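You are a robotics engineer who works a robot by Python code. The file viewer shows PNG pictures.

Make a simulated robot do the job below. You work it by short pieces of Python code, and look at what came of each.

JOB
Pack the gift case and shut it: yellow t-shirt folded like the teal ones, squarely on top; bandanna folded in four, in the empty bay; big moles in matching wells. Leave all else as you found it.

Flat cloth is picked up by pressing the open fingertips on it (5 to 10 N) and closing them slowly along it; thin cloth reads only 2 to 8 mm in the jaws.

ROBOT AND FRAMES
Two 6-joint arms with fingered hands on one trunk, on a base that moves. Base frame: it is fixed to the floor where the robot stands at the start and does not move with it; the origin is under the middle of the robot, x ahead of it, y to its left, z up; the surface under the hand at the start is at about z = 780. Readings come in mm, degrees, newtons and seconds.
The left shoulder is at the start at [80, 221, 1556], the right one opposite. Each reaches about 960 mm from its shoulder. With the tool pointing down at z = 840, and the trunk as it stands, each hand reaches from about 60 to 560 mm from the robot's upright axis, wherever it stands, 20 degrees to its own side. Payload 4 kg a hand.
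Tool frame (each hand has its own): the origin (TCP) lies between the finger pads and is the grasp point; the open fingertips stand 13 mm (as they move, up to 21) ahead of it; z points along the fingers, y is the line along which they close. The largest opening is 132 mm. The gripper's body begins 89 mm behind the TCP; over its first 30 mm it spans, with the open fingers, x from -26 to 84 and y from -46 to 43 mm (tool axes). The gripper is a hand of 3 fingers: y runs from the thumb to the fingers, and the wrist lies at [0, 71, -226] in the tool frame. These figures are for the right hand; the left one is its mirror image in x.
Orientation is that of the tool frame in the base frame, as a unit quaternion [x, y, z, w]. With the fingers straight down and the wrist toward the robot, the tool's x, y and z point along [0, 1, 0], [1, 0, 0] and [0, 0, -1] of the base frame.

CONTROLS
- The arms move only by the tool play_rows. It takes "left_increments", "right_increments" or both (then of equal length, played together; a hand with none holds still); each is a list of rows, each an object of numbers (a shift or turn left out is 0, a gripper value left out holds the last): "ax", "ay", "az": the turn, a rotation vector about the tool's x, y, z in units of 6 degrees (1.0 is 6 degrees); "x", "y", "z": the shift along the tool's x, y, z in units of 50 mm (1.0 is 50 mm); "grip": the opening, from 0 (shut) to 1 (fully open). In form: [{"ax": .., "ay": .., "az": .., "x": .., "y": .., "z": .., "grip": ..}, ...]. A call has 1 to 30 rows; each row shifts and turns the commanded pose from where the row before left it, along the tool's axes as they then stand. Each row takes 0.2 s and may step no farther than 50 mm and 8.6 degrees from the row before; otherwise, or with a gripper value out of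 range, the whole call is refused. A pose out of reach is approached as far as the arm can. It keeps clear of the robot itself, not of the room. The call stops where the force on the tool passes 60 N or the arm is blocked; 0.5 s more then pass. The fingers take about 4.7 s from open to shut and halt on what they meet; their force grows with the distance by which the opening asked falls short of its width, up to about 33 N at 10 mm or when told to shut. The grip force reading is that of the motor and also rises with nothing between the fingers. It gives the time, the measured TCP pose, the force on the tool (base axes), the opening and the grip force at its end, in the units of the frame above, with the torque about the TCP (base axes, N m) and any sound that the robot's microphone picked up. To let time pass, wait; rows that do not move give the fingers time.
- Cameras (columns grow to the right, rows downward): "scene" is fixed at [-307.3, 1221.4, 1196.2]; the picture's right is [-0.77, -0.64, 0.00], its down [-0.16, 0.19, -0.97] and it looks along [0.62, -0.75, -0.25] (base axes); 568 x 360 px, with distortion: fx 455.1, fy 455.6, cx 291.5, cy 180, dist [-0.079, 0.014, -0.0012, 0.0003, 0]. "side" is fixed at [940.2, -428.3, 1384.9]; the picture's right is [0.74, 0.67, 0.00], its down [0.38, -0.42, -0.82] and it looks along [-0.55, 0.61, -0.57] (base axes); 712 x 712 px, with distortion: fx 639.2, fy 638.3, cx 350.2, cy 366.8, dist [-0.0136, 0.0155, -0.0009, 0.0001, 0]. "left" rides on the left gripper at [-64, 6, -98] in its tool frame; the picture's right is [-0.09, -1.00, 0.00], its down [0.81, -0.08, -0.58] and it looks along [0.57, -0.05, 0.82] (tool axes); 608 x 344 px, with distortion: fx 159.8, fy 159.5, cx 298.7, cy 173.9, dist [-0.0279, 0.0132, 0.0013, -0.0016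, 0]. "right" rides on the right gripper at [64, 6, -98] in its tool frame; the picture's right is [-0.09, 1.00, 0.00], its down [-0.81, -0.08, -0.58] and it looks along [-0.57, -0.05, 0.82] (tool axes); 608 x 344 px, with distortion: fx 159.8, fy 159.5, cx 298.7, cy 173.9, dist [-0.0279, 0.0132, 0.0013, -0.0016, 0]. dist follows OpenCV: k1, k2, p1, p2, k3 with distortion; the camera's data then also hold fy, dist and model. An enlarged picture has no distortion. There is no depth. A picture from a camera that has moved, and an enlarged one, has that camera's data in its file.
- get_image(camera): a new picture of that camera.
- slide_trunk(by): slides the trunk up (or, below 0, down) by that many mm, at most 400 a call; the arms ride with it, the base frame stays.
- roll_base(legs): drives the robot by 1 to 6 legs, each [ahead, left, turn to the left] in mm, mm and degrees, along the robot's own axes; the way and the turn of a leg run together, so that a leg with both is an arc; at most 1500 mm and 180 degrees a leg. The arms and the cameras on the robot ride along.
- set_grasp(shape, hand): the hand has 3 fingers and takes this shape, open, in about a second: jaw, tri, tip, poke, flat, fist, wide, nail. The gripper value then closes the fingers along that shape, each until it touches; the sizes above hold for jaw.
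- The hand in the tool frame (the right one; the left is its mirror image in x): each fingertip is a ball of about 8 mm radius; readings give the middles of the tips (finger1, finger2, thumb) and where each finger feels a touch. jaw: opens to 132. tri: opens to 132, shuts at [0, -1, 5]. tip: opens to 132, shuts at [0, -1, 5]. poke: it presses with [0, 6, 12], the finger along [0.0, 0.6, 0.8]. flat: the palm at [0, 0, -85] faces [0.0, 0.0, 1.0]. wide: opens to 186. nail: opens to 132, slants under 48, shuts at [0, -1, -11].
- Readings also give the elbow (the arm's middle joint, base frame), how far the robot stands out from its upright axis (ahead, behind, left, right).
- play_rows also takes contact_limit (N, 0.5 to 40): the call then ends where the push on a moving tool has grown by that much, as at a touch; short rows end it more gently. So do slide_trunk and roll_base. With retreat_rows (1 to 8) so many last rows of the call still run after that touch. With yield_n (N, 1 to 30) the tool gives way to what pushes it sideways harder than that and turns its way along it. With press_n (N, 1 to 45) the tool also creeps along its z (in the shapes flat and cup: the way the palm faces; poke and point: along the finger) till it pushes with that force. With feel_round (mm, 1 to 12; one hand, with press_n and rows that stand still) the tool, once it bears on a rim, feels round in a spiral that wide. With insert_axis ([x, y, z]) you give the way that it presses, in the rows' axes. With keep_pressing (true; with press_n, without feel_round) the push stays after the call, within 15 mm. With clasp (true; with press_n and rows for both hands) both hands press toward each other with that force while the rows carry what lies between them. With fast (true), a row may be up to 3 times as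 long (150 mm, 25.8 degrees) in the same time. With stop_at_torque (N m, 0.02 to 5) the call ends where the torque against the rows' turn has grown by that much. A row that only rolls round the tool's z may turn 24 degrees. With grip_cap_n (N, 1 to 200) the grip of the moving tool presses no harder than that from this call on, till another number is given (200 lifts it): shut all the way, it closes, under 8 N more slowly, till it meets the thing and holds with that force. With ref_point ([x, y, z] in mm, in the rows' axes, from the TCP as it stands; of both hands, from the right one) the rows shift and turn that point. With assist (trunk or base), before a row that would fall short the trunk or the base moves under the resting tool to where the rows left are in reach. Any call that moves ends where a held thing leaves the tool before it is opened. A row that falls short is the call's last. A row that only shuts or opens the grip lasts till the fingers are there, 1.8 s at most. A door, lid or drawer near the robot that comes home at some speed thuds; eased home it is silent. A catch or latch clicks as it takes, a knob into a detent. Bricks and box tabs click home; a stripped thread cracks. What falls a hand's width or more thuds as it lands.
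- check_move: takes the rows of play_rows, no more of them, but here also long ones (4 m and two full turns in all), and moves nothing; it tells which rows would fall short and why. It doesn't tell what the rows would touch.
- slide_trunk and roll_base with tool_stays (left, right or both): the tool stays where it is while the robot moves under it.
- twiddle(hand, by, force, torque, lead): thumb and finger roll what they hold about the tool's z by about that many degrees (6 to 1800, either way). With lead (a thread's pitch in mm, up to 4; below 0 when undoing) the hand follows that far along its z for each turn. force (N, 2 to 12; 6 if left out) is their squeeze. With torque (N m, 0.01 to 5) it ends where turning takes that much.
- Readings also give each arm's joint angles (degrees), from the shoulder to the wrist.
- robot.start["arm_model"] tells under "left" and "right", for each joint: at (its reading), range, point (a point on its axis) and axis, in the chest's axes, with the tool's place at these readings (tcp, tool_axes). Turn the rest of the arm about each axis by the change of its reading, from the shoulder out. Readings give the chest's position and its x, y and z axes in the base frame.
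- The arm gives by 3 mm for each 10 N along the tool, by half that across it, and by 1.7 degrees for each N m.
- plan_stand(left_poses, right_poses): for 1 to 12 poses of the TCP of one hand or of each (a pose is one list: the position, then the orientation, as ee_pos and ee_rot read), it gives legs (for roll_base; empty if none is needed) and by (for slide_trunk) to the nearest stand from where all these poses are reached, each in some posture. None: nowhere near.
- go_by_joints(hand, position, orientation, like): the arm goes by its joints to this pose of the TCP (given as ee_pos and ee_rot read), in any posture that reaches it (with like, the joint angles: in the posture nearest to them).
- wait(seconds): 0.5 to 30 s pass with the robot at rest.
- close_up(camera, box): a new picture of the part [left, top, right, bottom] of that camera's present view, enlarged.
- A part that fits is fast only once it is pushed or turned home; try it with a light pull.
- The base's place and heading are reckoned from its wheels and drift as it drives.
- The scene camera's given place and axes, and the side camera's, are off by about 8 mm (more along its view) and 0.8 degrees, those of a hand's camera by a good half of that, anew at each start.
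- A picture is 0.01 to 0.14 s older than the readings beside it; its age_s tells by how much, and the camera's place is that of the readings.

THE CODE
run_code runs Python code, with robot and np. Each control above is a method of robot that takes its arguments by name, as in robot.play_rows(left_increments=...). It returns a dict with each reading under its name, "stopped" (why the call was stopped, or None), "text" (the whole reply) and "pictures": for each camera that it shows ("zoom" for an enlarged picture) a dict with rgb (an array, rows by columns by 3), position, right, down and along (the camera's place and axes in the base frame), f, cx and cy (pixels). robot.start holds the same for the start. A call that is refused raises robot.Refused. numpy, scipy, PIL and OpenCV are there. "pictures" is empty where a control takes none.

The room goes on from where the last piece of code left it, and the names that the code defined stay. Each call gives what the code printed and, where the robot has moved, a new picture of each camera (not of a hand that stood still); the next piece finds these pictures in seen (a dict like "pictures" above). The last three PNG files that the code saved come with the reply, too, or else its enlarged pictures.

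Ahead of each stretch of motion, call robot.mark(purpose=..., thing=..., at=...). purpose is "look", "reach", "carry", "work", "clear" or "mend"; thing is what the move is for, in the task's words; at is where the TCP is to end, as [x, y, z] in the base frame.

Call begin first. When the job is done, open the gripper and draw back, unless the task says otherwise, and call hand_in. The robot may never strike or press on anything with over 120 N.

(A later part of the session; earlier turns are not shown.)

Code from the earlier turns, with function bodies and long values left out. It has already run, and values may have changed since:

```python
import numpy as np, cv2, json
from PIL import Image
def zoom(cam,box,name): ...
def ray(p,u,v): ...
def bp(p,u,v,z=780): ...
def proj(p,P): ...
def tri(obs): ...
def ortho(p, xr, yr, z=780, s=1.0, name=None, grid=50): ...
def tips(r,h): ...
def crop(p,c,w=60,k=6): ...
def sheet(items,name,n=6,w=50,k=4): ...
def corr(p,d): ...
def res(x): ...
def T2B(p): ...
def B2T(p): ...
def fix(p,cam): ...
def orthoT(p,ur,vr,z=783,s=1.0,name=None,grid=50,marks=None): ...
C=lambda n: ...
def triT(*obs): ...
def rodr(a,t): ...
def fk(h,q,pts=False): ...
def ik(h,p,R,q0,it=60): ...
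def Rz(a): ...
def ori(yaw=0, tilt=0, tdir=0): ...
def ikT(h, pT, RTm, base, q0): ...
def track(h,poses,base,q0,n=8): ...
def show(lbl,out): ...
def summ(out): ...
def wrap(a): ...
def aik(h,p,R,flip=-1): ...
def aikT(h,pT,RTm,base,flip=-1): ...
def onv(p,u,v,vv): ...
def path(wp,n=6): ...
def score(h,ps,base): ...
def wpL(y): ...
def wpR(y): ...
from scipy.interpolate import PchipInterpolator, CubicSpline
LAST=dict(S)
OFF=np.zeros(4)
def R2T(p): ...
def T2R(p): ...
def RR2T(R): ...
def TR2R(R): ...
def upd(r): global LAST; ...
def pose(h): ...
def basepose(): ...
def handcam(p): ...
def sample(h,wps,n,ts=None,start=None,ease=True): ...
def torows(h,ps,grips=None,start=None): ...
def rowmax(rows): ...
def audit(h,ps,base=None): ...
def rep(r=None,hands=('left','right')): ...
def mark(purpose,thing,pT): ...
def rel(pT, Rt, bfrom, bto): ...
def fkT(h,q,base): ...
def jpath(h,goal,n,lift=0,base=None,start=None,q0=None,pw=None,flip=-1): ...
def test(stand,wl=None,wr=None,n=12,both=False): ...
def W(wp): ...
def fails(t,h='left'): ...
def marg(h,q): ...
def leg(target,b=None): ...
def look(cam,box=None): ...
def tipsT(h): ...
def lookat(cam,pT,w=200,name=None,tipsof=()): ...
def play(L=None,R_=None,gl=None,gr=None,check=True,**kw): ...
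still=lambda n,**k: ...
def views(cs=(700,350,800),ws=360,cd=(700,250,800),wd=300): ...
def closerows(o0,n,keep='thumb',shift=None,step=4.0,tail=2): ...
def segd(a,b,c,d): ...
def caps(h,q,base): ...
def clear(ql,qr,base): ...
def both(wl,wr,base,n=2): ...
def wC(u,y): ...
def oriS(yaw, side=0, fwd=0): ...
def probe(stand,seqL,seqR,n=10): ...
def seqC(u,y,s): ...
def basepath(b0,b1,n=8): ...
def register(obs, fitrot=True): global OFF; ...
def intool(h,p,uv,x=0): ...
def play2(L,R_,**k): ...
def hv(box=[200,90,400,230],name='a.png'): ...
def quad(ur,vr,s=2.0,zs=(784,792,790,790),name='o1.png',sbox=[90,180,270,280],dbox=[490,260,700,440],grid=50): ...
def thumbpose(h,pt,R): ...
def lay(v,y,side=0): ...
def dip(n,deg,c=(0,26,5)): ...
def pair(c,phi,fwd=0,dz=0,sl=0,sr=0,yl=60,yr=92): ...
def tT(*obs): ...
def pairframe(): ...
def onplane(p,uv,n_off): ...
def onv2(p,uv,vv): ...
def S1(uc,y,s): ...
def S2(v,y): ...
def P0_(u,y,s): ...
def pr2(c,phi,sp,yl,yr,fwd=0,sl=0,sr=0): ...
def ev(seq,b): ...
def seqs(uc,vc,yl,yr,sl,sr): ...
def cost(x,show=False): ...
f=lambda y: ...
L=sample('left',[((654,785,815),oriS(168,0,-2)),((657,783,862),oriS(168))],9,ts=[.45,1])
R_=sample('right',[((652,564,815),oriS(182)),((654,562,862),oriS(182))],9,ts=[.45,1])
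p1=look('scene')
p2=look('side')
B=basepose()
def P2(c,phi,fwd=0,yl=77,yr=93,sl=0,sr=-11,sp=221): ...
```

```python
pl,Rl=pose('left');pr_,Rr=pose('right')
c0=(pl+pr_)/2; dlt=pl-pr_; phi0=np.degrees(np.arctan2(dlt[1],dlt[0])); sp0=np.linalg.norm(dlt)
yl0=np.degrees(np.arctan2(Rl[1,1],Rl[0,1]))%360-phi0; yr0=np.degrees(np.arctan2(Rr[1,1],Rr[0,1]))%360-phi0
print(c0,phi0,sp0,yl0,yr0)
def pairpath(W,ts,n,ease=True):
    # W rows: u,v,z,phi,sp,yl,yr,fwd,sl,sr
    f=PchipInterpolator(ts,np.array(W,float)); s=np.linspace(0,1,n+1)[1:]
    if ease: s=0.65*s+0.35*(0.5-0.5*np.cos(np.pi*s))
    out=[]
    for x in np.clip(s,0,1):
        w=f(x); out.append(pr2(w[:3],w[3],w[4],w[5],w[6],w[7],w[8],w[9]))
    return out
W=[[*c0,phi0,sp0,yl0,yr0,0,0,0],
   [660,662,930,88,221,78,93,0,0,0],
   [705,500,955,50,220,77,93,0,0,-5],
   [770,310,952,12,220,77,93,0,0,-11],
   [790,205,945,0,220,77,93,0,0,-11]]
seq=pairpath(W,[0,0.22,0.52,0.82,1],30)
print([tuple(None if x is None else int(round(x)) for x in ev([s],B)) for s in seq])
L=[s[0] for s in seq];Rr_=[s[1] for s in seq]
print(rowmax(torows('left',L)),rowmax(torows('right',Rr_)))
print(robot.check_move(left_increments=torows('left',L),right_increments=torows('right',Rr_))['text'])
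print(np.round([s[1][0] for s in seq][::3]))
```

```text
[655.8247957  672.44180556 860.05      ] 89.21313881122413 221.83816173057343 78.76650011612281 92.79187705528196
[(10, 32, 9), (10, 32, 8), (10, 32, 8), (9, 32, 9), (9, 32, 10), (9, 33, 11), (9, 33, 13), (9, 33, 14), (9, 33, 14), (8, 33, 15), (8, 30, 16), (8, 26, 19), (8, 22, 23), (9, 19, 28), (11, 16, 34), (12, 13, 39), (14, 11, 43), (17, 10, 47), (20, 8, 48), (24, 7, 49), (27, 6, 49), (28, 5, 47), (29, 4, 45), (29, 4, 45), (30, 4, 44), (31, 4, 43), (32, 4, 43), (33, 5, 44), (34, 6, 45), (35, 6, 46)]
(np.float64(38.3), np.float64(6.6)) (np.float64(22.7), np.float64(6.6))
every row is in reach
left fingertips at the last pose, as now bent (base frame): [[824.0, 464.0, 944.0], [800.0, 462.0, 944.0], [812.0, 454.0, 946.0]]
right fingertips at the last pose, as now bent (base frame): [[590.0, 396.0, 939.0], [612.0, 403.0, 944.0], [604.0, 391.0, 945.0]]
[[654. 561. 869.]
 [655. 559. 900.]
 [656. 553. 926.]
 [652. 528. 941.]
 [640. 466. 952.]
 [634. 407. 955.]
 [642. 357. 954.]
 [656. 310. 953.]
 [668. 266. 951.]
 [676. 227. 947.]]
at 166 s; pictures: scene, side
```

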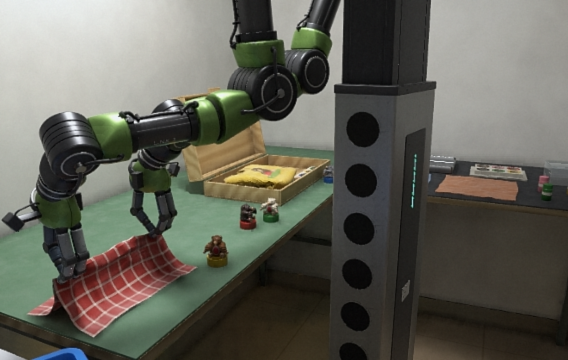

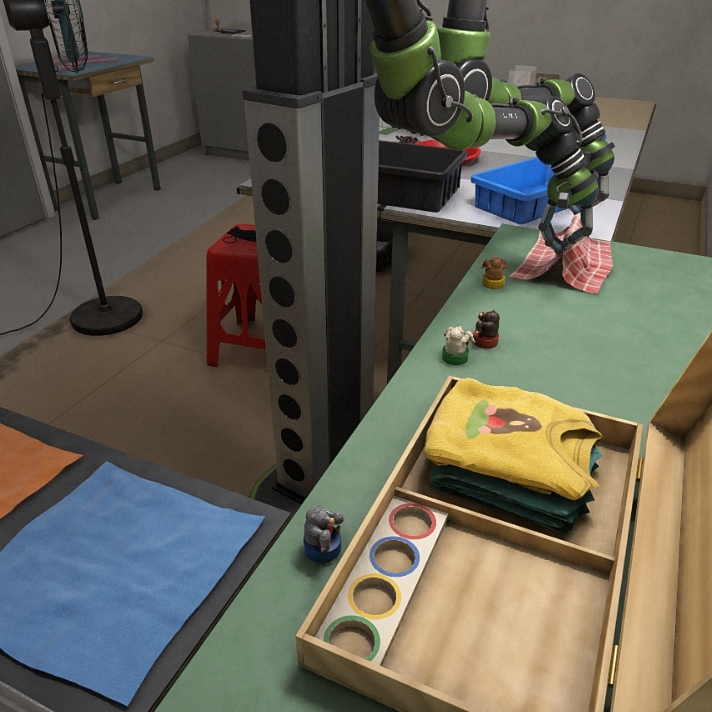

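```python
W=[[*c0,phi0,sp0,yl0,yr0,0,0,0],
   [664,662,930,88,221,78,93,0,0,0],
   [728,500,955,50,220,77,93,0,0,-5],
   [786,315,953,13,220,77,93,0,0,-11],
   [792,208,945,0,220,77,93,0,0,-11]]
seq=pairpath(W,[0,0.22,0.52,0.82,1],30)
L=[s[0] for s in seq];Rr_=[s[1] for s in seq]
mark('work','bandanna (first fold)',Rr_[-1][0])
r=play2(L,Rr_)
lookat('scene',(790,210,870),500,'a.png',('left','right'));lookat('side',(790,210,870),500,'b.png',('left','right'));hv([100,40,500,300],'c.png');
```

```text
left margin 9.0 maxstep [7. 3. 4. 0. 1. 1.] end q [-21.  25.  66.  39. -80. 104.]
right margin 4.8 maxstep [2. 2. 4. 1. 4. 4.] end q [ -42.  -12.  112.  -42. -109.  -66.]
clear 9
t 173.3 stopped None {}
left T [900.3 208.  946.4] y [0.22 0.97 0.  ] z [-0.  0. -1.] F [0.0, 0.0, 0.2] open 5.6 gf 33.1 tips [[-13.2, 3.3, 2.0], [12.4, 4.7, 2.7], [-0.1, -1.8, -1.2]] {}
right T [682.3 207.3 944. ] y [-0.05  1.    0.  ] z [ 0.18  0.01 -0.98] F [0.0, 1.1, -0.9] open 6.3 gf 33.0 tips [[12.4, 4.6, 3.3], [-12.1, 3.8, 2.0], [-0.1, -3.6, -0.8]] {}
["left joints allow a turn about the tool's z of: [170.0, -60.0]", "right joints allow a turn about the tool's z of: [10.0, -100.0]"]
at 174 s; pictures: scene, right, left, side, a.png, b.png, c.png
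```

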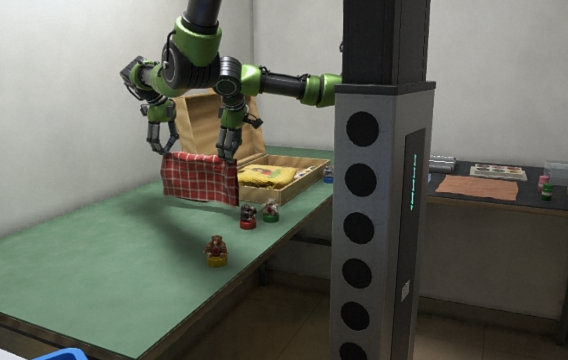

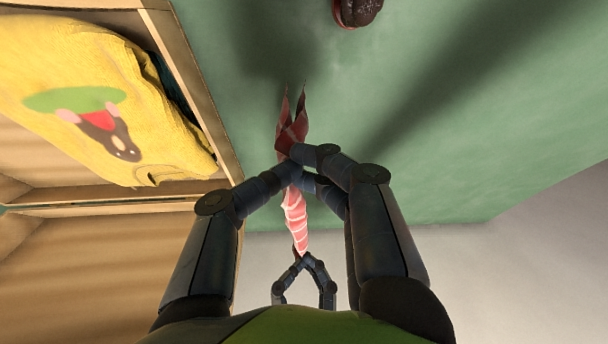

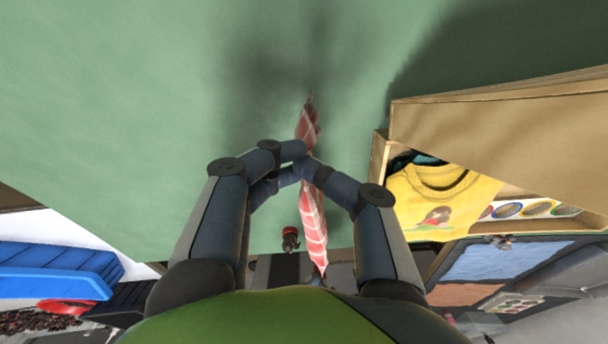

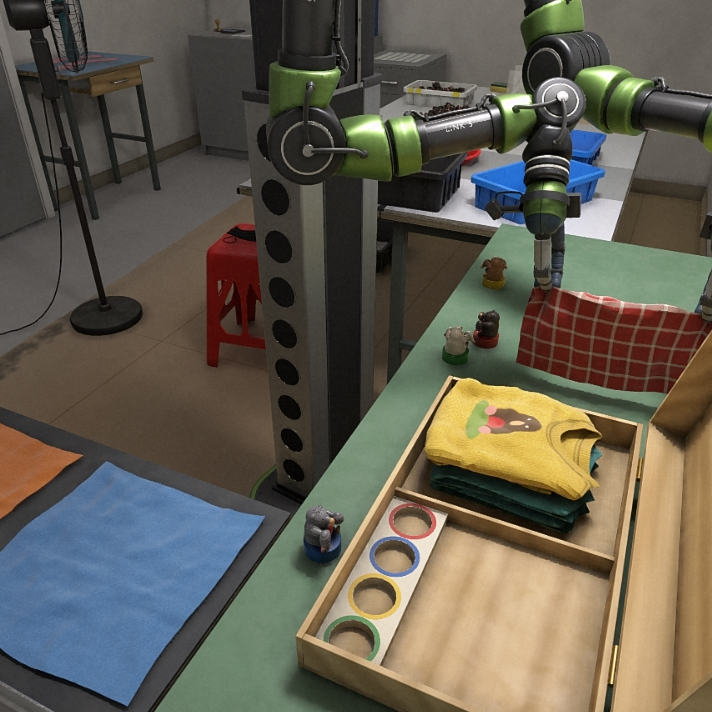

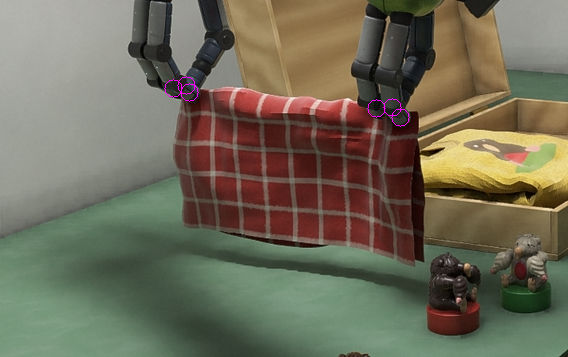

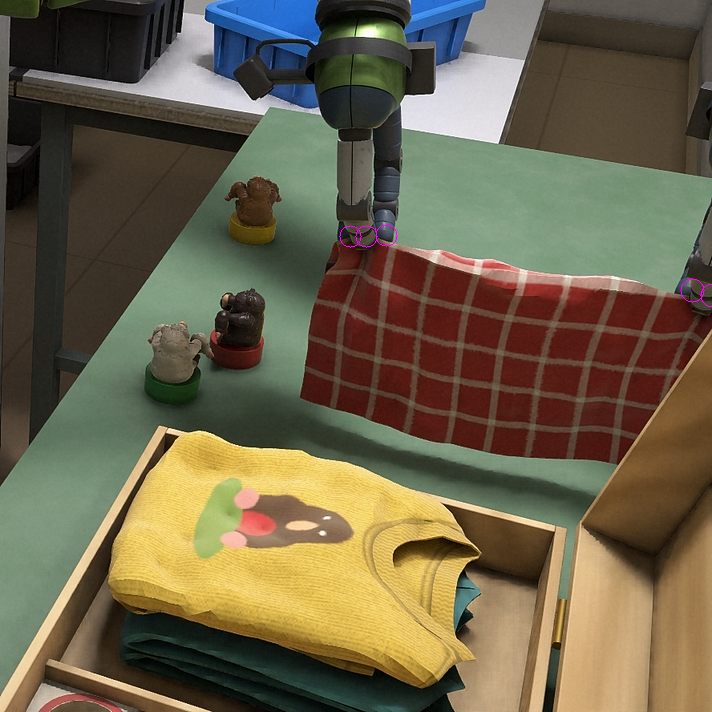

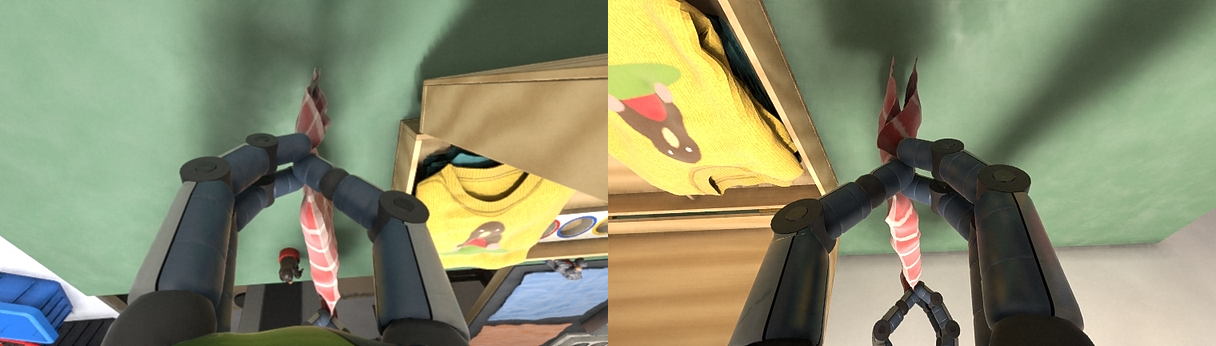

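```python
B=basepose();print(np.round(B,1))
for uc in (775,792):
  for vc in (270,300,330):
    out=[]
    for yl,yr,sl,sr in [(66,94,0,0),(70,90,0,0),(60,100,0,0),(75,90,0,0),(70,94,5,-5),(70,94,-5,5)]:
        s_=pr2((uc,vc,795),90,100,yl,yr,0,sl,sr)
        out.append(tuple(None if x is None else int(round(x)) for x in ev([s_],B)))
    print(uc,vc,out)
```

```text
[ 338.   339.3   -8.8 1520.5]
775 270 [(14, 15, 12), (19, 21, 11), (2, 4, 12), (19, 21, 10), (14, 8, 32), (20, 21, -17)]
775 300 [(7, 22, 12), (14, 23, 11), (-6, None, None), (17, 23, 10), (7, 16, 32), (17, 23, -17)]
775 330 [(-2, 24, 12), (7, 25, 11), (-2, 18, 12), (14, 25, 10), (-2, 23, 32), (14, 26, -17)]
792 270 [(11, 14, 12), (18, 21, 11), (-1, 2, 12), (21, 21, 10), (12, 7, 32), (22, 20, -17)]
792 300 [(4, 21, 12), (12, 25, 11), (-8, None, None), (19, 25, 10), (4, 15, 32), (18, 26, -17)]
792 330 [(-4, 27, 12), (4, 27, 11), (1, 17, 12), (14, 27, 10), (-4, 22, 32), (12, 28, -17)]
at 174 s; pictures: none, as the robot has not moved
```

```python
def curW():
    pl,Rl=pose('left');pr_,Rr=pose('right'); c=(pl+pr_)/2; d=pl-pr_
    return c,np.degrees(np.arctan2(d[1],d[0])),np.linalg.norm(d),d[2]
print(curW())
c0,phi0,sp0,_=curW()
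W=[[*c0,phi0,sp0,77,93,0,0,-11],
   [791,232,916,0,220,78,93,1,0,-11],
   [790,292,866,0,221,79,93,5,0,-9],
   [790,342,823,0,222,80,93,9,0,-6],
   [790,372,801,0,222,80,93,11,0,-5]]
seq=pairpath(W,[0,0.2,0.52,0.8,1],18)
L=[s[0] for s in seq];Rr_=[s[1] for s in seq]
print([tuple(None if x is None else int(round(x)) for x in ev([s],B)) for s in seq])
mark('work','bandanna (first fold)',Rr_[-1][0])
r=play2(L,Rr_)
lookat('scene',(790,310,800),450,'a.png',('left','right'));lookat('side',(790,310,800),450,'b.png',('left','right'));hv([100,40,500,300],'c.png');
```

```text
(array([791.29659834, 207.6335621 , 945.2       ]), np.float64(0.19017223438877665), np.float64(217.9479983849358), np.float64(2.3999999999999773))
[(35, 6, 44), (36, 7, 42), (36, 7, 40), (37, 7, 38), (37, 6, 35), (38, 6, 32), (38, 6, 27), (37, 5, 23), (36, 5, 20), (35, 5, 19), (33, 5, 19), (31, 5, 20), (28, 6, 22), (26, 6, 24), (24, 7, 27), (22, 8, 30), (21, 9, 33), (19, 10, 36)]
left margin 19.4 maxstep [2. 1. 2. 1. 1. 3.] end q [  1.  21.  44.  53. -75.  68.]
right margin 4.7 maxstep [2. 3. 5. 1. 1. 2.] end q [ -63.   20.   46.  -34. -105.  -35.]
clear 19
t 177.9 stopped None {}
left T [902.  372.9 800.3] y [ 0.18  0.97 -0.19] z [ 0.01 -0.19 -0.98] F [-1.8, -0.7, 0.4] open 5.6 gf 32.9 tips [[-13.2, 3.3, 2.0], [11.7, 5.9, 2.1], [-0.1, -1.8, -1.2]] {}
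right T [679.3 372.9 801.8] y [-0.05  0.98 -0.19] z [ 0.09 -0.18 -0.98] F [2.6, 1.7, -0.9] open 6.3 gf 33.0 tips [[12.4, 4.6, 3.3], [-12.1, 3.8, 2.0], [-0.1, -3.6, -0.8]] {}
["left joints allow a turn about the tool's z of: [40.0, -30.0]", "right joints allow a turn about the tool's z of: [220.0, -130.0]"]
at 178 s; pictures: scene, right, left, side, a.png, b.png, c.png
```

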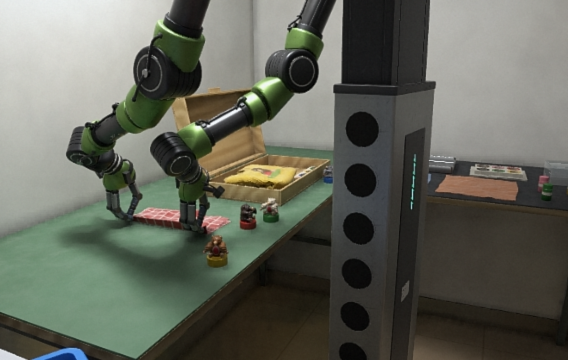

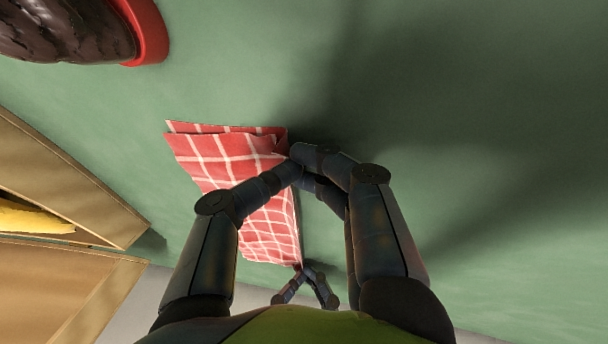

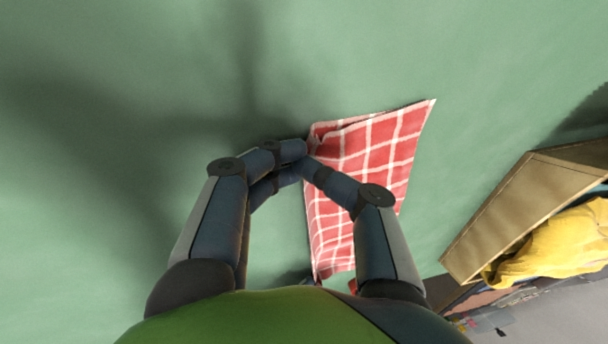

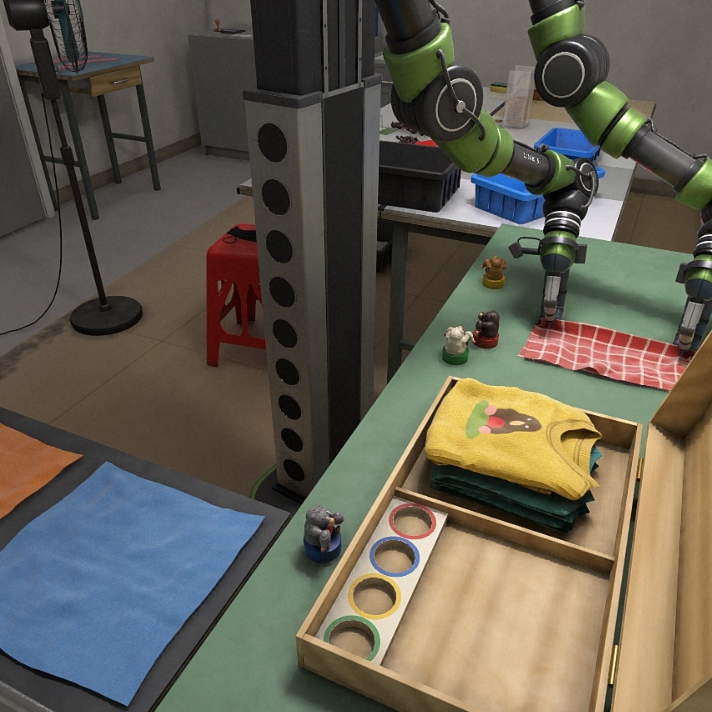

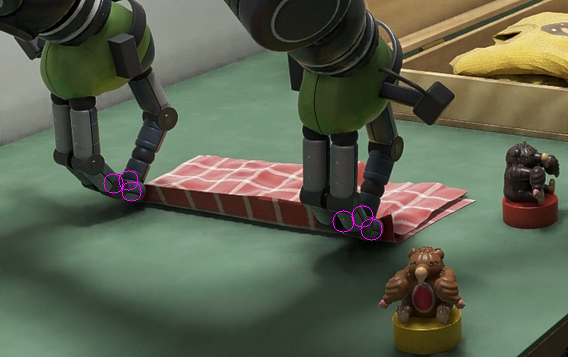

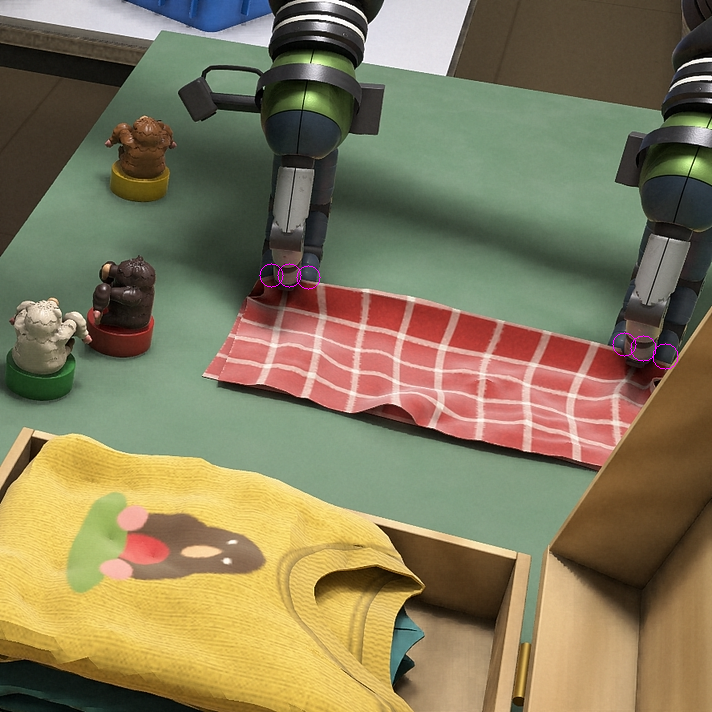

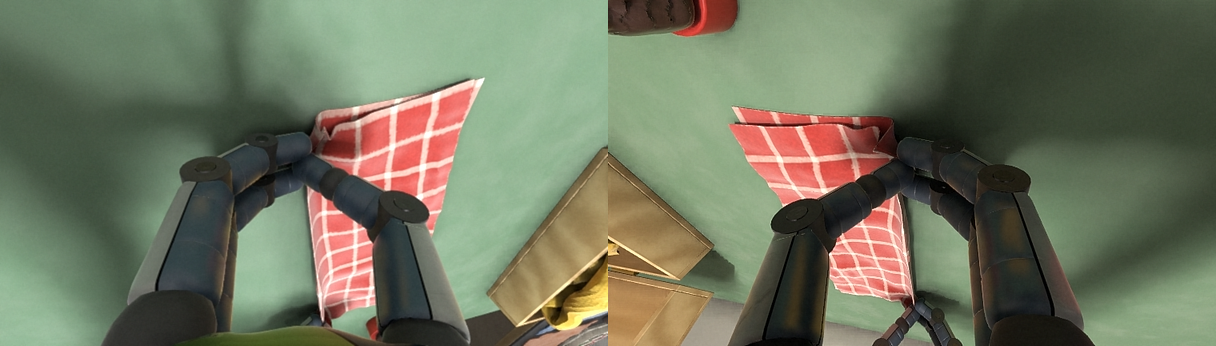

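```python
def tipmodel(o): 
    z=4+9*(1-((o-66)/66)**2); return np.array([0,-(o/2+8.5),z]),np.array([0,o/2+8,z+1])
def sweepseq(h,u,yaw,side0,steps):
    out=[];gs=[]
    for (v,z,fw,sd,o) in steps:
        R=rodr([1,0,0],np.radians(-fw))@oriS(yaw,side0*sd); t=tipmodel(o)[0] if o>12 else np.array([0,-(2+o*0.9),o*0.55-1])
        p=np.array([0,v,z])-R@t; p[0]=u; out.append((p,R)); gs.append(o)
    return out,gs
steps=[(371,801.5,9,1,8),(370.5,801,6,.8,12),(370,800,3,.6,18),(370,799,0,.4,24),(371,798,-3,.2,28),(374,797,-6,0,28),(380,796.5,-8,0,28),(387,796,-8,0,28),(394,796,-8,0,28),(401,797,-8,0,28),(406,803,-7,0,28),(408,815,-5,0,28),(406,830,-2,0,28)]
L,gl=sweepseq('left',901.5,80,0,steps); Rr_,gr=sweepseq('right',679.5,93,-5,steps)
print(np.round([p for p,_ in L],1))
print([tuple(None if x is None else int(round(x)) for x in ev([s],B)) for s in zip(L,Rr_)])
mark('work','bandanna (smooth the fold)',Rr_[-1][0])
r=play2(L,Rr_,gl=gl,gr=gr)
lookat('scene',(790,310,800),450,'a.png',('left','right'));lookat('side',(790,310,800),450,'b.png',('left','right'));
quad((600,980),(180,440),s=1.6,zs=(785,785,785,785),name='c.png',sbox=[120,180,260,270],dbox=[490,280,712,440])
```

```text
[[901.5 380.5 803.4]
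 [901.5 383.6 805.3]
 [901.5 387.6 807.3]
 [901.5 390.2 808.4]
 [901.5 392.6 809.2]
 [901.5 395.  809.3]
 [901.5 400.5 809.5]
 [901.5 407.5 809. ]
 [901.5 414.5 809. ]
 [901.5 421.5 810. ]
 [901.5 426.8 815.6]
 [901.5 429.2 826.9]
 [901.5 427.8 840.8]]
[(22, 10, 30), (24, 11, 22), (26, 11, 16), (27, 12, 12), (28, 14, 9), (28, 15, 7), (29, 16, 6), (29, 16, 5), (29, 17, 3), (30, 17, 1), (32, 15, -5), (34, 12, -14), (32, 8, -24)]
left margin 21.8 maxstep [1. 1. 3. 3. 3. 3.] end q [  2.  15.  64.  38. -83.  81.]
right margin 8.0 maxstep [1. 2. 4. 2. 4. 2.] end q [ -61.   18.   60.  -25. -107.  -42.]
clear -24
right hand would fall short: row 9, 10, 11, 12, 13 (row 9: the arm would meet the other arm; short by 4.0 mm and 0.0 degrees; the last pose is in reach with the trunk moved by 50.0 mm; with assist the robot looks for a place from which the rows are in reach)
left fingertips at the last pose, as now bent (base frame): [[763.0, 677.0, 839.0], [739.0, 676.0, 838.0], [752.0, 669.0, 842.0]]
right fingertips at the last pose, as now bent (base frame): [[525.0, 609.0, 837.0], [548.0, 616.0, 838.0], [539.0, 606.0, 841.0]]
Traceback (most recent call last):
  File "code91", line 14, in <module>
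    r=play2(L,Rr_,gl=gl,gr=gr)
  File "code46", line 5, in play2
    return play(L,R_,**k)
  File "code25", line 10, in play
    if not t.startswith('every'): print(t); raise RuntimeError('falls short')
                                            ^^^^^^^^^^^^^^^^^^^^^^^^^^^^^^^^^
RuntimeError: falls short
at 178 s; pictures: scene, side
```

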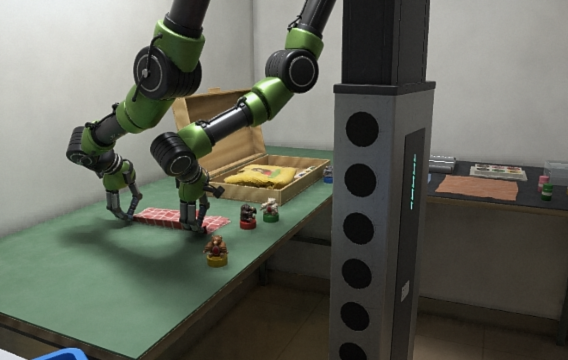

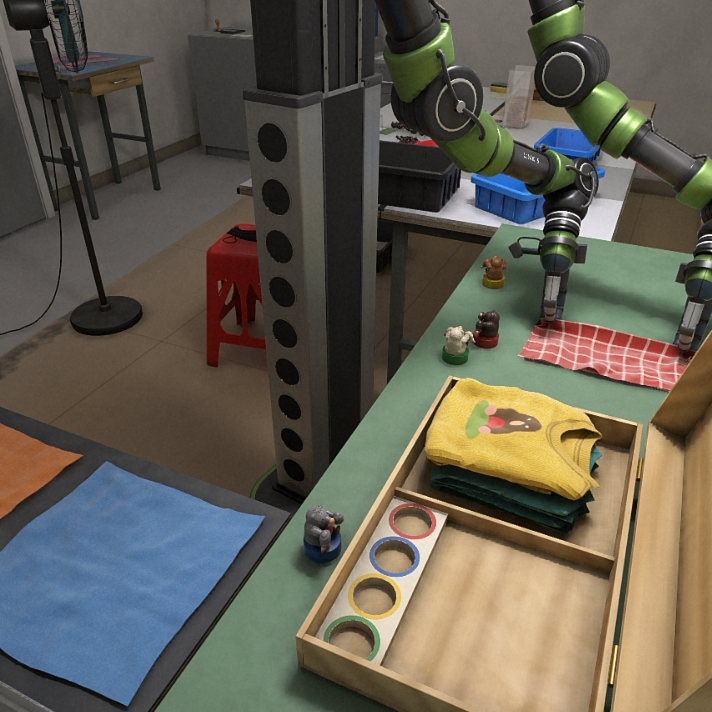

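```python
def sweepseq(h,u,yaws,sides,steps):
    out=[];gs=[];n=len(steps)
    for i,(v,z,fw,o) in enumerate(steps):
        s_=(i+1)/n; yaw=np.interp(s_,np.linspace(0,1,len(yaws)),yaws); sd=np.interp(s_,np.linspace(0,1,len(sides)),sides)
        R=rodr([1,0,0],np.radians(-fw))@oriS(yaw,sd); t=tipmodel(o)[0] if o>12 else np.array([0,-(2+o*0.9),o*0.55-1])
        p=np.array([u,v,z])-R@t; out.append((p,R)); gs.append(o)
    return out,gs
steps=[(370.5,801.5,9,8),(370,801,7,12),(369.5,800,4,18),(369.5,799,1,24),(371,798,-2,26),(374,797,-4,26),(380,796.5,-6,26),(387,796,-7,26),(394,796,-7,26),(400,798,-7,26),(403,806,-6,26),(401,818,-4,26),(396,832,-2,26)]
for ly,ry,rs in [([80,80,80],[93,93,93],[-5,-9,-12]),([80,80,95],[93,95,115],[-5,-7,-9]),([80,85,100],[93,100,120],[-5,-8,-10]),([80,75,70],[93,100,120],[-5,-5,-5]),([80,82,95],[93,100,120],[-5,-10,-12])]:
    L,gl=sweepseq('left',901.5,ly,[0,0],steps); Rr_,gr=sweepseq('right',679.5,ry,rs,steps)
    print(ly,ry,rs,[tuple(None if x is None else int(round(x)) for x in ev([s],B)) for s in zip(L,Rr_)][4:])
    print(robot.check_move(left_increments=torows('left',L),right_increments=torows('right',Rr_))['text'][:150])
```

```text
[80, 80, 80] [93, 93, 93] [-5, -9, -12] [(26, 14, 29), (27, 16, 30), (27, 17, 30), (27, 18, 30), (28, 18, 29), (29, 18, 26), (31, 16, 19), (34, 13, 10), (32, 10, 0)]
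every row is in reach
left fingertips at the last pose, as now bent (base frame): [[770.0, 667.0, 841.0], [746.0, 667.0, 840.0], [759.0, 660.0, 844.0]
[80, 80, 95] [93, 95, 115] [-5, -7, -9] [(26, 15, 27), (27, 16, 28), (28, 18, 28), (29, 20, 27), (31, 21, 26), (33, 23, 24), (36, 22, 18), (37, 21, 10), (36, 19, 3)]
every row is in reach
left fingertips at the last pose, as now bent (base frame): [[763.0, 669.0, 841.0], [740.0, 662.0, 840.0], [754.0, 659.0, 844.0]
[80, 85, 100] [93, 100, 120] [-5, -8, -10] [(28, 16, 28), (29, 18, 29), (30, 20, 29), (32, 23, 30), (33, 24, 29), (35, 25, 27), (37, 25, 22), (36, 24, 15), (35, 22, 8)]
every row is in reach
left fingertips at the last pose, as now bent (base frame): [[760.0, 669.0, 841.0], [738.0, 660.0, 840.0], [752.0, 658.0, 844.0]
[80, 75, 70] [93, 100, 120] [-5, -5, -5] [(24, 16, 32), (24, 17, 34), (24, 19, 36), (24, 21, 38), (24, 23, 40), (25, 24, 38), (27, 23, 29), (30, 22, 18), (27, 20, 7)]
every row is in reach
left fingertips at the last pose, as now bent (base frame): [[775.0, 665.0, 841.0], [751.0, 669.0, 840.0], [762.0, 660.0, 844.0]
[80, 82, 95] [93, 100, 120] [-5, -10, -12] [(27, 17, 34), (28, 19, 37), (29, 21, 38), (30, 23, 39), (31, 25, 38), (33, 26, 35), (36, 26, 28), (37, 24, 19), (36, 23, 10)]
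every row is in reach
left fingertips at the last pose, as now bent (base frame): [[763.0, 669.0, 841.0], [740.0, 662.0, 840.0], [754.0, 659.0, 844.0]
at 178 s; pictures: scene, side
```

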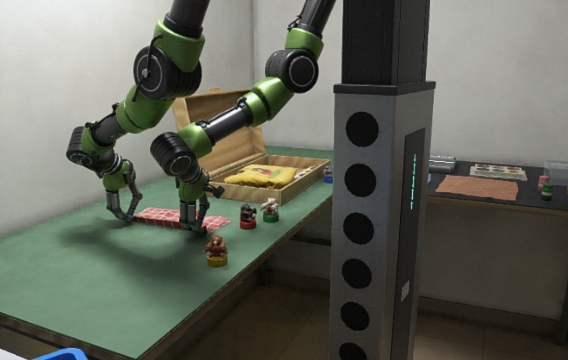

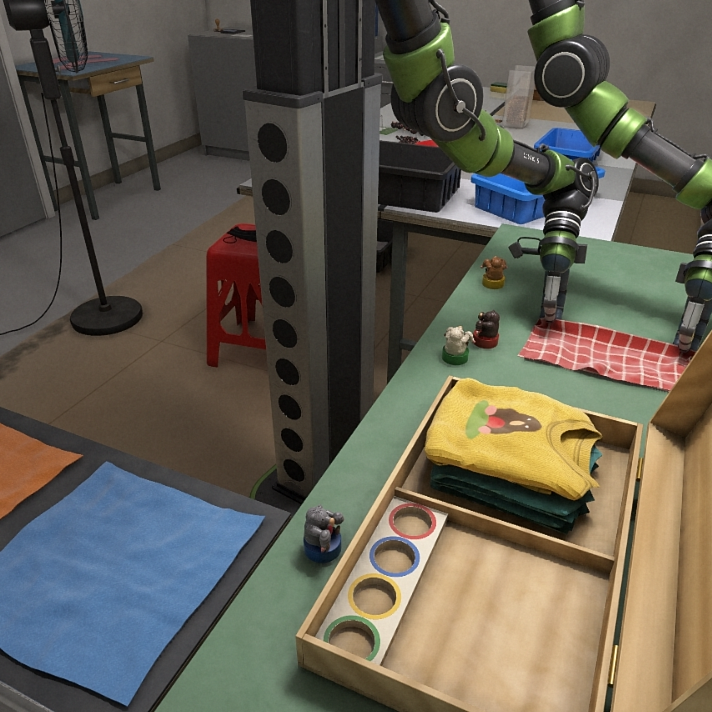

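```python
mark('work','bandanna (smooth the fold)',Rr_[-1][0])
r=play2(L,Rr_,gl=gl,gr=gr)
lookat('scene',(790,310,800),450,'a.png',('left','right'));lookat('side',(790,310,800),450,'b.png',('left','right'));
quad((600,980),(180,440),s=1.6,zs=(785,785,785,785),name='c.png',sbox=[120,180,260,270],dbox=[490,280,712,440])
```

```text
left margin 21.3 maxstep [1. 1. 4. 3. 1. 3.] end q [  0.  12.  69.  39. -74.  95.]
right margin 10.5 maxstep [1. 3. 5. 2. 2. 4.] end q [-67.   3.  79. -39. -92. -55.]
clear 10
t 181.5 stopped None {}
left T [899.6 416.9 842.5] y [-0.09  1.    0.03] z [-0.    0.03 -1.  ] F [0.2, -0.3, -0.1] open 24.8 gf 0.1 tips [[-12.1, 21.4, 6.2], [12.3, 20.8, 4.3], [-1.0, -23.0, 4.9]] {}
right T [666.1 412.8 841.1] y [-0.51  0.86  0.03] z [ 0.17  0.13 -0.98] F [-0.7, 0.5, 0.4] open 23.8 gf 0.0 tips [[12.1, 20.9, 6.5], [-12.0, 21.1, 5.2], [0.3, -22.2, 4.1]] {}
["left joints allow a turn about the tool's z of: [200.0, -30.0]", "right joints allow a turn about the tool's z of: [20.0, -100.0]"]
at 182 s; pictures: scene, right, left, side, a.png, b.png, c.png
```

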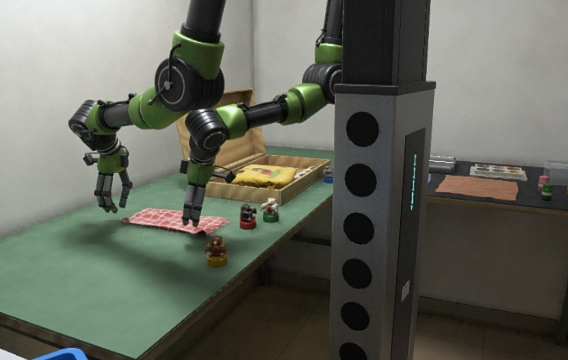

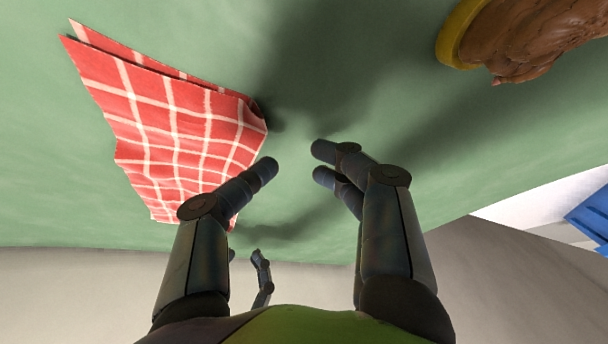

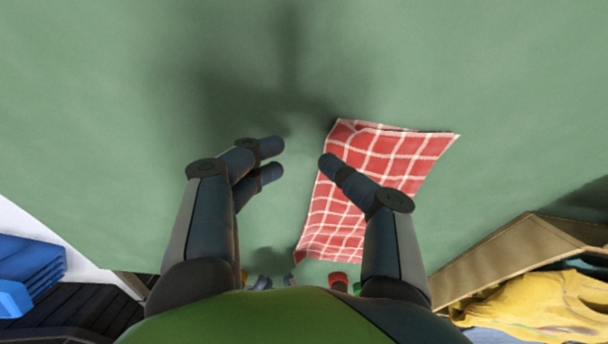

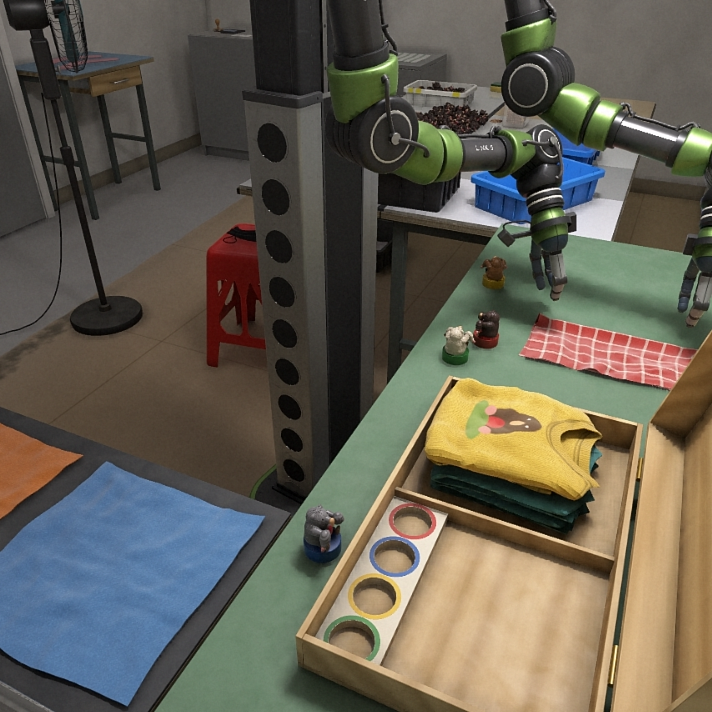

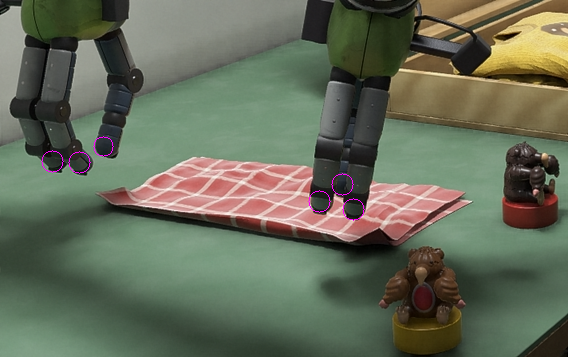

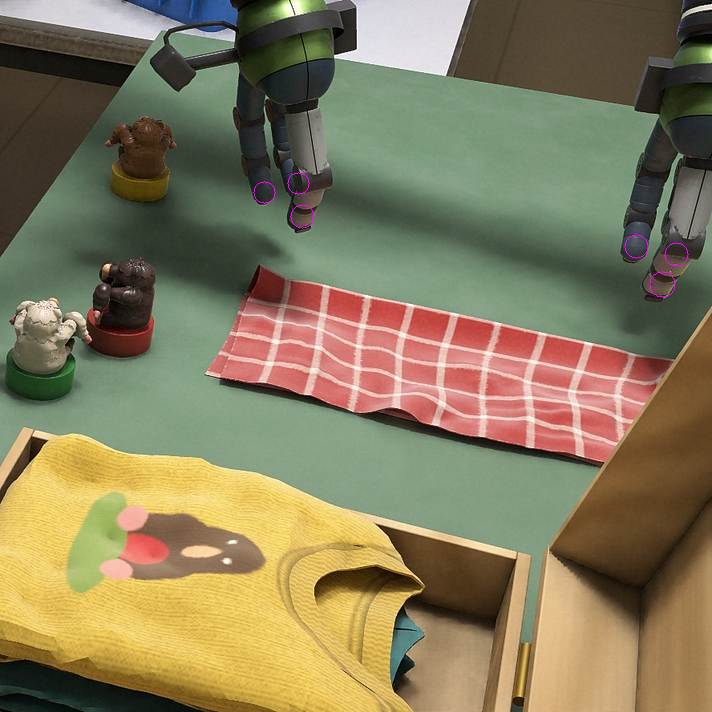

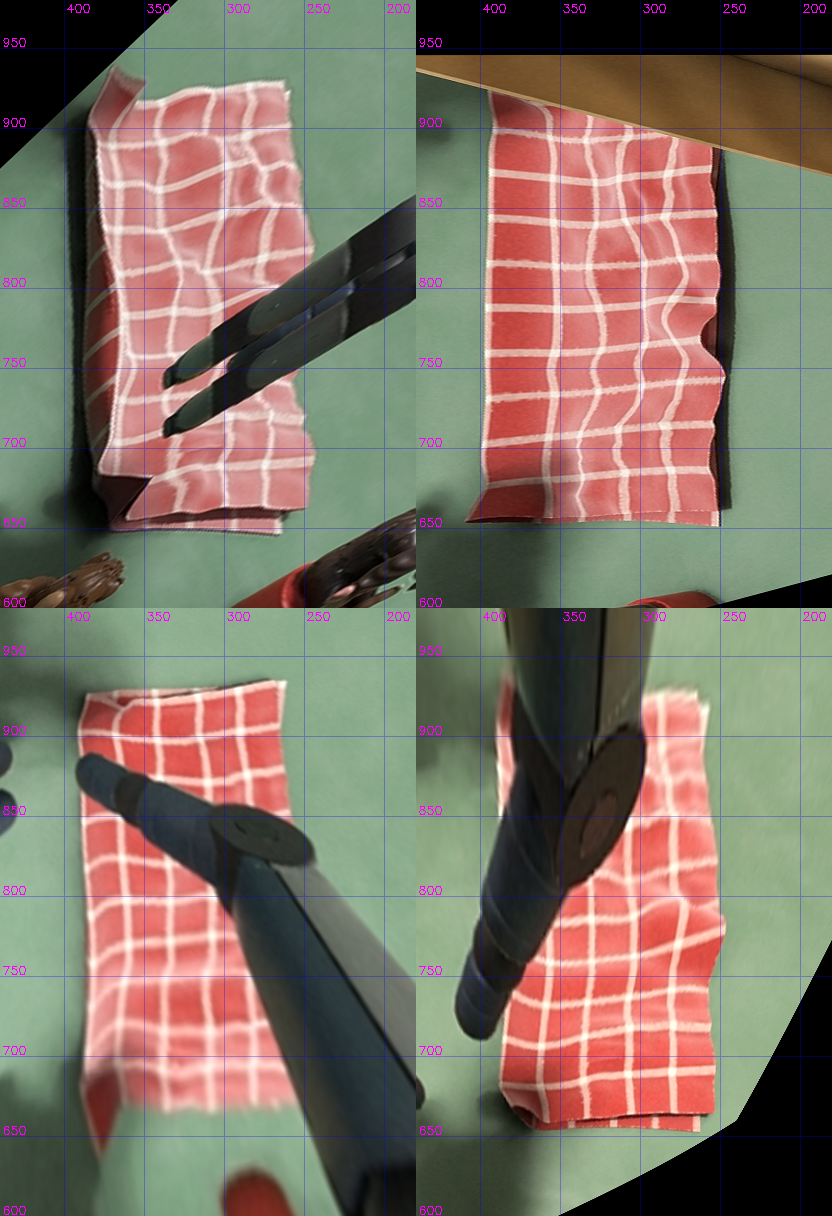

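```python
def laybay(yl,yr,sl,sr,sp=98,uc=751):
    return [pr2((uc,-345,935),0,sp,yl,yr,0,sl,sr),pr2((uc,-290,880),0,sp,yl,yr,4,sl,sr),pr2((uc,-200,808),0,sp,yl,yr,10,sl,sr),pr2((uc,-170,812),0,sp,yl,yr,-6,sl,sr)]
res=[]
for st in [(230,-70,-30,1460),(180,-70,-20,1400),(230,-70,-20,1460),(260,-70,-30,1480),(260,-70,-40,1480),(230,-70,-40,1460),(200,-70,-30,1420),(280,-70,-30,1520),(230,-70,-30,1400),(230,-70,-30,1520)]:
    best=[]
    for yl,yr,sl,sr in [(75,100,0,-25),(75,95,0,-15),(80,95,0,-20),(75,100,0,-10),(70,100,5,-15),(75,100,-10,-25),(75,100,-10,-10),(75,110,0,-20)]:
        e_=ev(laybay(yl,yr,sl,sr),st); best.append(tuple(None if x is None else int(round(x)) for x in e_))
    print(st,best)
```

```text
(230, -70, -30, 1460) [(34, 28, 25), (34, 26, -10), (34, 30, 0), (34, 26, -17), (28, 30, 3), (29, 28, 14), (29, 26, -26), (34, 30, 24)]
(180, -70, -20, 1400) [(30, 30, 17), (30, 19, -18), (33, 23, -8), (30, 19, -22), (21, 22, -3), (35, 30, 6), (35, 19, -31), (30, 32, 17)]
(230, -70, -20, 1460) [(36, 22, 33), (36, 25, -2), (38, 26, 9), (36, 24, -10), (27, 28, 13), (35, 22, 20), (35, 24, -22), (36, 24, 32)]
(260, -70, -30, 1480) [(31, 23, 32), (31, 28, -3), (30, 27, 8), (31, 27, -11), (31, 29, 10), (25, 23, 21), (25, 27, -21), (31, 25, 31)]
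(260, -70, -40, 1480) [(26, 29, 23), (26, 24, -12), (25, 29, -1), (26, 21, -18), (28, 27, 0), (20, 29, 14), (20, 21, -27), (26, 31, 22)]
(230, -70, -40, 1460) [(29, 32, 15), (29, 20, -20), (28, 26, -10), (29, 17, -24), (25, 24, -8), (23, 32, 5), (23, 17, -33), (29, 34, 14)]
(200, -70, -30, 1420) [(28, 34, 13), (28, 23, -22), (31, 27, -12), (28, 23, -25), (23, 26, -9), (32, 34, 4), (32, 23, -33), (28, 35, 14)]
(280, -70, -30, 1520) [(31, 20, 47), (31, 27, 10), (30, 24, 23), (31, 25, 0), (35, 26, 25), (25, 20, 31), (25, 25, -15), (31, 21, 37)]
(230, -70, -30, 1400) [(25, 29, 11), (25, 19, -22), (28, 23, -13), (25, 18, -24), (19, 22, -11), (28, 29, 5), (28, 18, -30), (25, 31, 14)]
(230, -70, -30, 1520) [(30, 23, 45), (30, 9, 8), (32, 15, 20), (30, 4, -1), (22, 13, 26), (32, 23, 28), (32, 4, -18), (30, 25, 37)]
at 182 s; pictures: none, as the robot has not moved
```

```python
def legclear(st,P=(442,-324)):
    d=(Rz(-st[2])@np.array([P[0]-st[0],P[1]-st[1],0]))[:2]; e=np.maximum(np.abs(d)-[235,245],0); return np.linalg.norm(e)-22
print(robot.start['text'][-900:] if 'text' in robot.start else '')
print({k:v for k,v in LAST.items() if 'stand' in k})
out=[]
for u in (200,230,260,290,320):
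  for v in (-60,-30,0):
    for hd in (-10,-20,-30,-40):
      for ch in (1480,1520,1560):
        st=(u,v,hd,ch); lc=legclear(st)
        if lc<35: continue
        e_=ev(laybay(75,100,0,-14),st)
        if e_[2] is None: continue
        out.append((min(e_[0],e_[1],e_[2]+10),st,np.round(e_),round(lc)))
out.sort(key=lambda x:-x[0])
for o in out[:15]: print(o)
```

```text
_force: [0.0, 0.0, 0.0]
left_moment: [0.0, 0.0, 0.0]
left_opening: 131.9
left_grip_force: 0.0
left_shape: jaw
left_fingertips: [[-12.5, 74.6, 5.5], [12.6, 73.8, 4.8], [-0.2, -75.2, 4.2]]
left_joint angles: [40.1, 23.7, 0.0, 56.2, -26.1, -110.4, -42.5]
left_elbow: [222.0, 340.0, 1228.0]
right_ee_pos: [566.9, 22.8, 971.1]
right_ee_rot: [0.707, 0.708, -0.001, -0.001]
right_force: [0.0, 0.0, 0.0]
right_moment: [0.0, 0.0, 0.0]
right_opening: 131.9
right_grip_force: 0.0
right_shape: jaw
right_fingertips: [[11.6, 73.3, 5.4], [-11.6, 74.1, 5.4], [0.2, -74.2, 4.4]]
right_joint angles: [-23.6, 41.3, 0.0, 37.9, 16.6, -115.7, 25.7]
right_elbow: [333.0, -110.0, 1300.0]
trunk travel left (down, up): [-809.0, 31.0]
robot x, y, heading: [0.2, 0.2, 0.2]
stands out: [700.0, 290.0, 610.0, 310.0]
chest position: [4.5, 2.4, 1556.2]
chest axes: [[1.0, 0.0, -0.0029], [0.0, 1.0, -0.0015], [0.0029, 0.0015, 1.0]]
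{'stands out': [630.0, 290.0, 290.0, 310.0]}
(np.float64(29.287135895766255), (260, 0, -30, 1480), array([37., 29., 19.]), 63)
(np.float64(28.778679610550768), (290, 0, -40, 1520), array([29., 29., 24.]), 68)
(np.float64(28.140861541166885), (260, -30, -30, 1520), array([33., 28., 21.]), 48)
(np.float64(28.113436243202102), (260, 0, -30, 1520), array([28., 30., 29.]), 63)
(np.float64(27.62908571745824), (230, 0, -30, 1480), array([29., 34., 18.]), 89)
(np.float64(26.548097511972486), (290, 0, -40, 1480), array([27., 31., 17.]), 68)
(np.float64(26.217058515099893), (290, -30, -40, 1520), array([26., 27., 17.]), 48)
(np.float64(25.19280976103292), (290, 0, -30, 1520), array([35., 25., 30.]), 37)
(np.float64(24.711242348266268), (320, 0, -40, 1520), array([25., 27., 28.]), 45)
(np.float64(24.70027664616464), (290, 0, -30, 1480), array([33., 25., 22.]), 37)
(np.float64(23.23855076140093), (260, 0, -40, 1480), array([31., 33., 13.]), 91)
(np.float64(23.086964600912268), (320, 0, -40, 1560), array([28., 23., 37.]), 45)
(np.float64(22.634752674334948), (320, 0, -40, 1480), array([23., 26., 22.]), 45)
(np.float64(21.968185063042284), (260, -30, -30, 1480), array([34., 30., 12.]), 48)
(np.float64(21.040425494182216), (290, 0, -30, 1560), array([21., 25., 38.]), 37)
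at 182 s; pictures: none, as the robot has not moved
```

```python
B=basepose()
gL=(np.array([789.,363,814]),oriS(166,3,-3)); gR=(np.array([790.5,275,814]),oriS(186,-3,-3))
print(ev([(gL,gR)],B))
L=sample('left',[((870,410,850),oriS(125,2,-2)),((812,375,836),oriS(158,3,-3)),gL],16,ts=[0.4,0.78,1])
Rr_=sample('right',[((715,325,852),oriS(155,-9,-2)),((775,282,836),oriS(181,-4,-3)),gR],16,ts=[0.42,0.78,1])
print([tuple(None if x is None else int(round(x)) for x in ev([s],B)) for s in zip(L,Rr_)])
print(rowmax(torows('left',L)),rowmax(torows('right',Rr_)))
print(robot.check_move(left_increments=torows('left',L+[(gL[0]-[0,0,20],gL[1])]),right_increments=torows('right',Rr_+[(gR[0]-[0,0,20],gR[1])]))['text'])
st2=(260,-15,-30,1520)
for sr in (-12,-16,-20):
    sq=laybay(76,98,3,sr,sp=88); print(sr,ev(sq,st2))
```

```text
(np.float64(12.884595501154905), np.float64(15.88738588906773), np.float64(9.21067977152164))
[(35, 26, 20), (34, 24, 32), (33, 22, 42), (32, 20, 54), (30, 19, 66), (28, 18, 77), (27, 18, 87), (25, 18, 85), (23, 19, 65), (12, 21, 47), (0, 22, 32), (-5, None, None), (0, 21, 17), (5, 19, 14), (9, 17, 11), (13, 16, 9)]
(np.float64(15.6), np.float64(6.5)) (np.float64(17.9), np.float64(6.1))
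left hand would fall short: row 12, 13, 14, 15, 16 (row 12: joint 6 at its end (1 is at the shoulder); short by 11.0 mm and 5.0 degrees; the last pose is in reach with the trunk moved by -150.0 mm; with assist the robot looks for a place from which the rows are in reach)
left fingertips at the last pose, as now bent (base frame): [[641.0, 588.0, 789.0], [642.0, 564.0, 791.0], [684.0, 578.0, 788.0]]
right fingertips at the last pose, as now bent (base frame): [[673.0, 475.0, 789.0], [664.0, 497.0, 791.0], [708.0, 503.0, 788.0]]
-12 (np.float64(28.961250470358472), np.float64(25.42397960699867), np.float64(15.419638252750715))
-16 (np.float64(28.961250470358472), np.float64(28.93009695463371), np.float64(28.74667781314625))
-20 (np.float64(28.961250470358472), np.float64(27.17985118693855), np.float64(41.49714479143198))
at 182 s; pictures: scene, side
```

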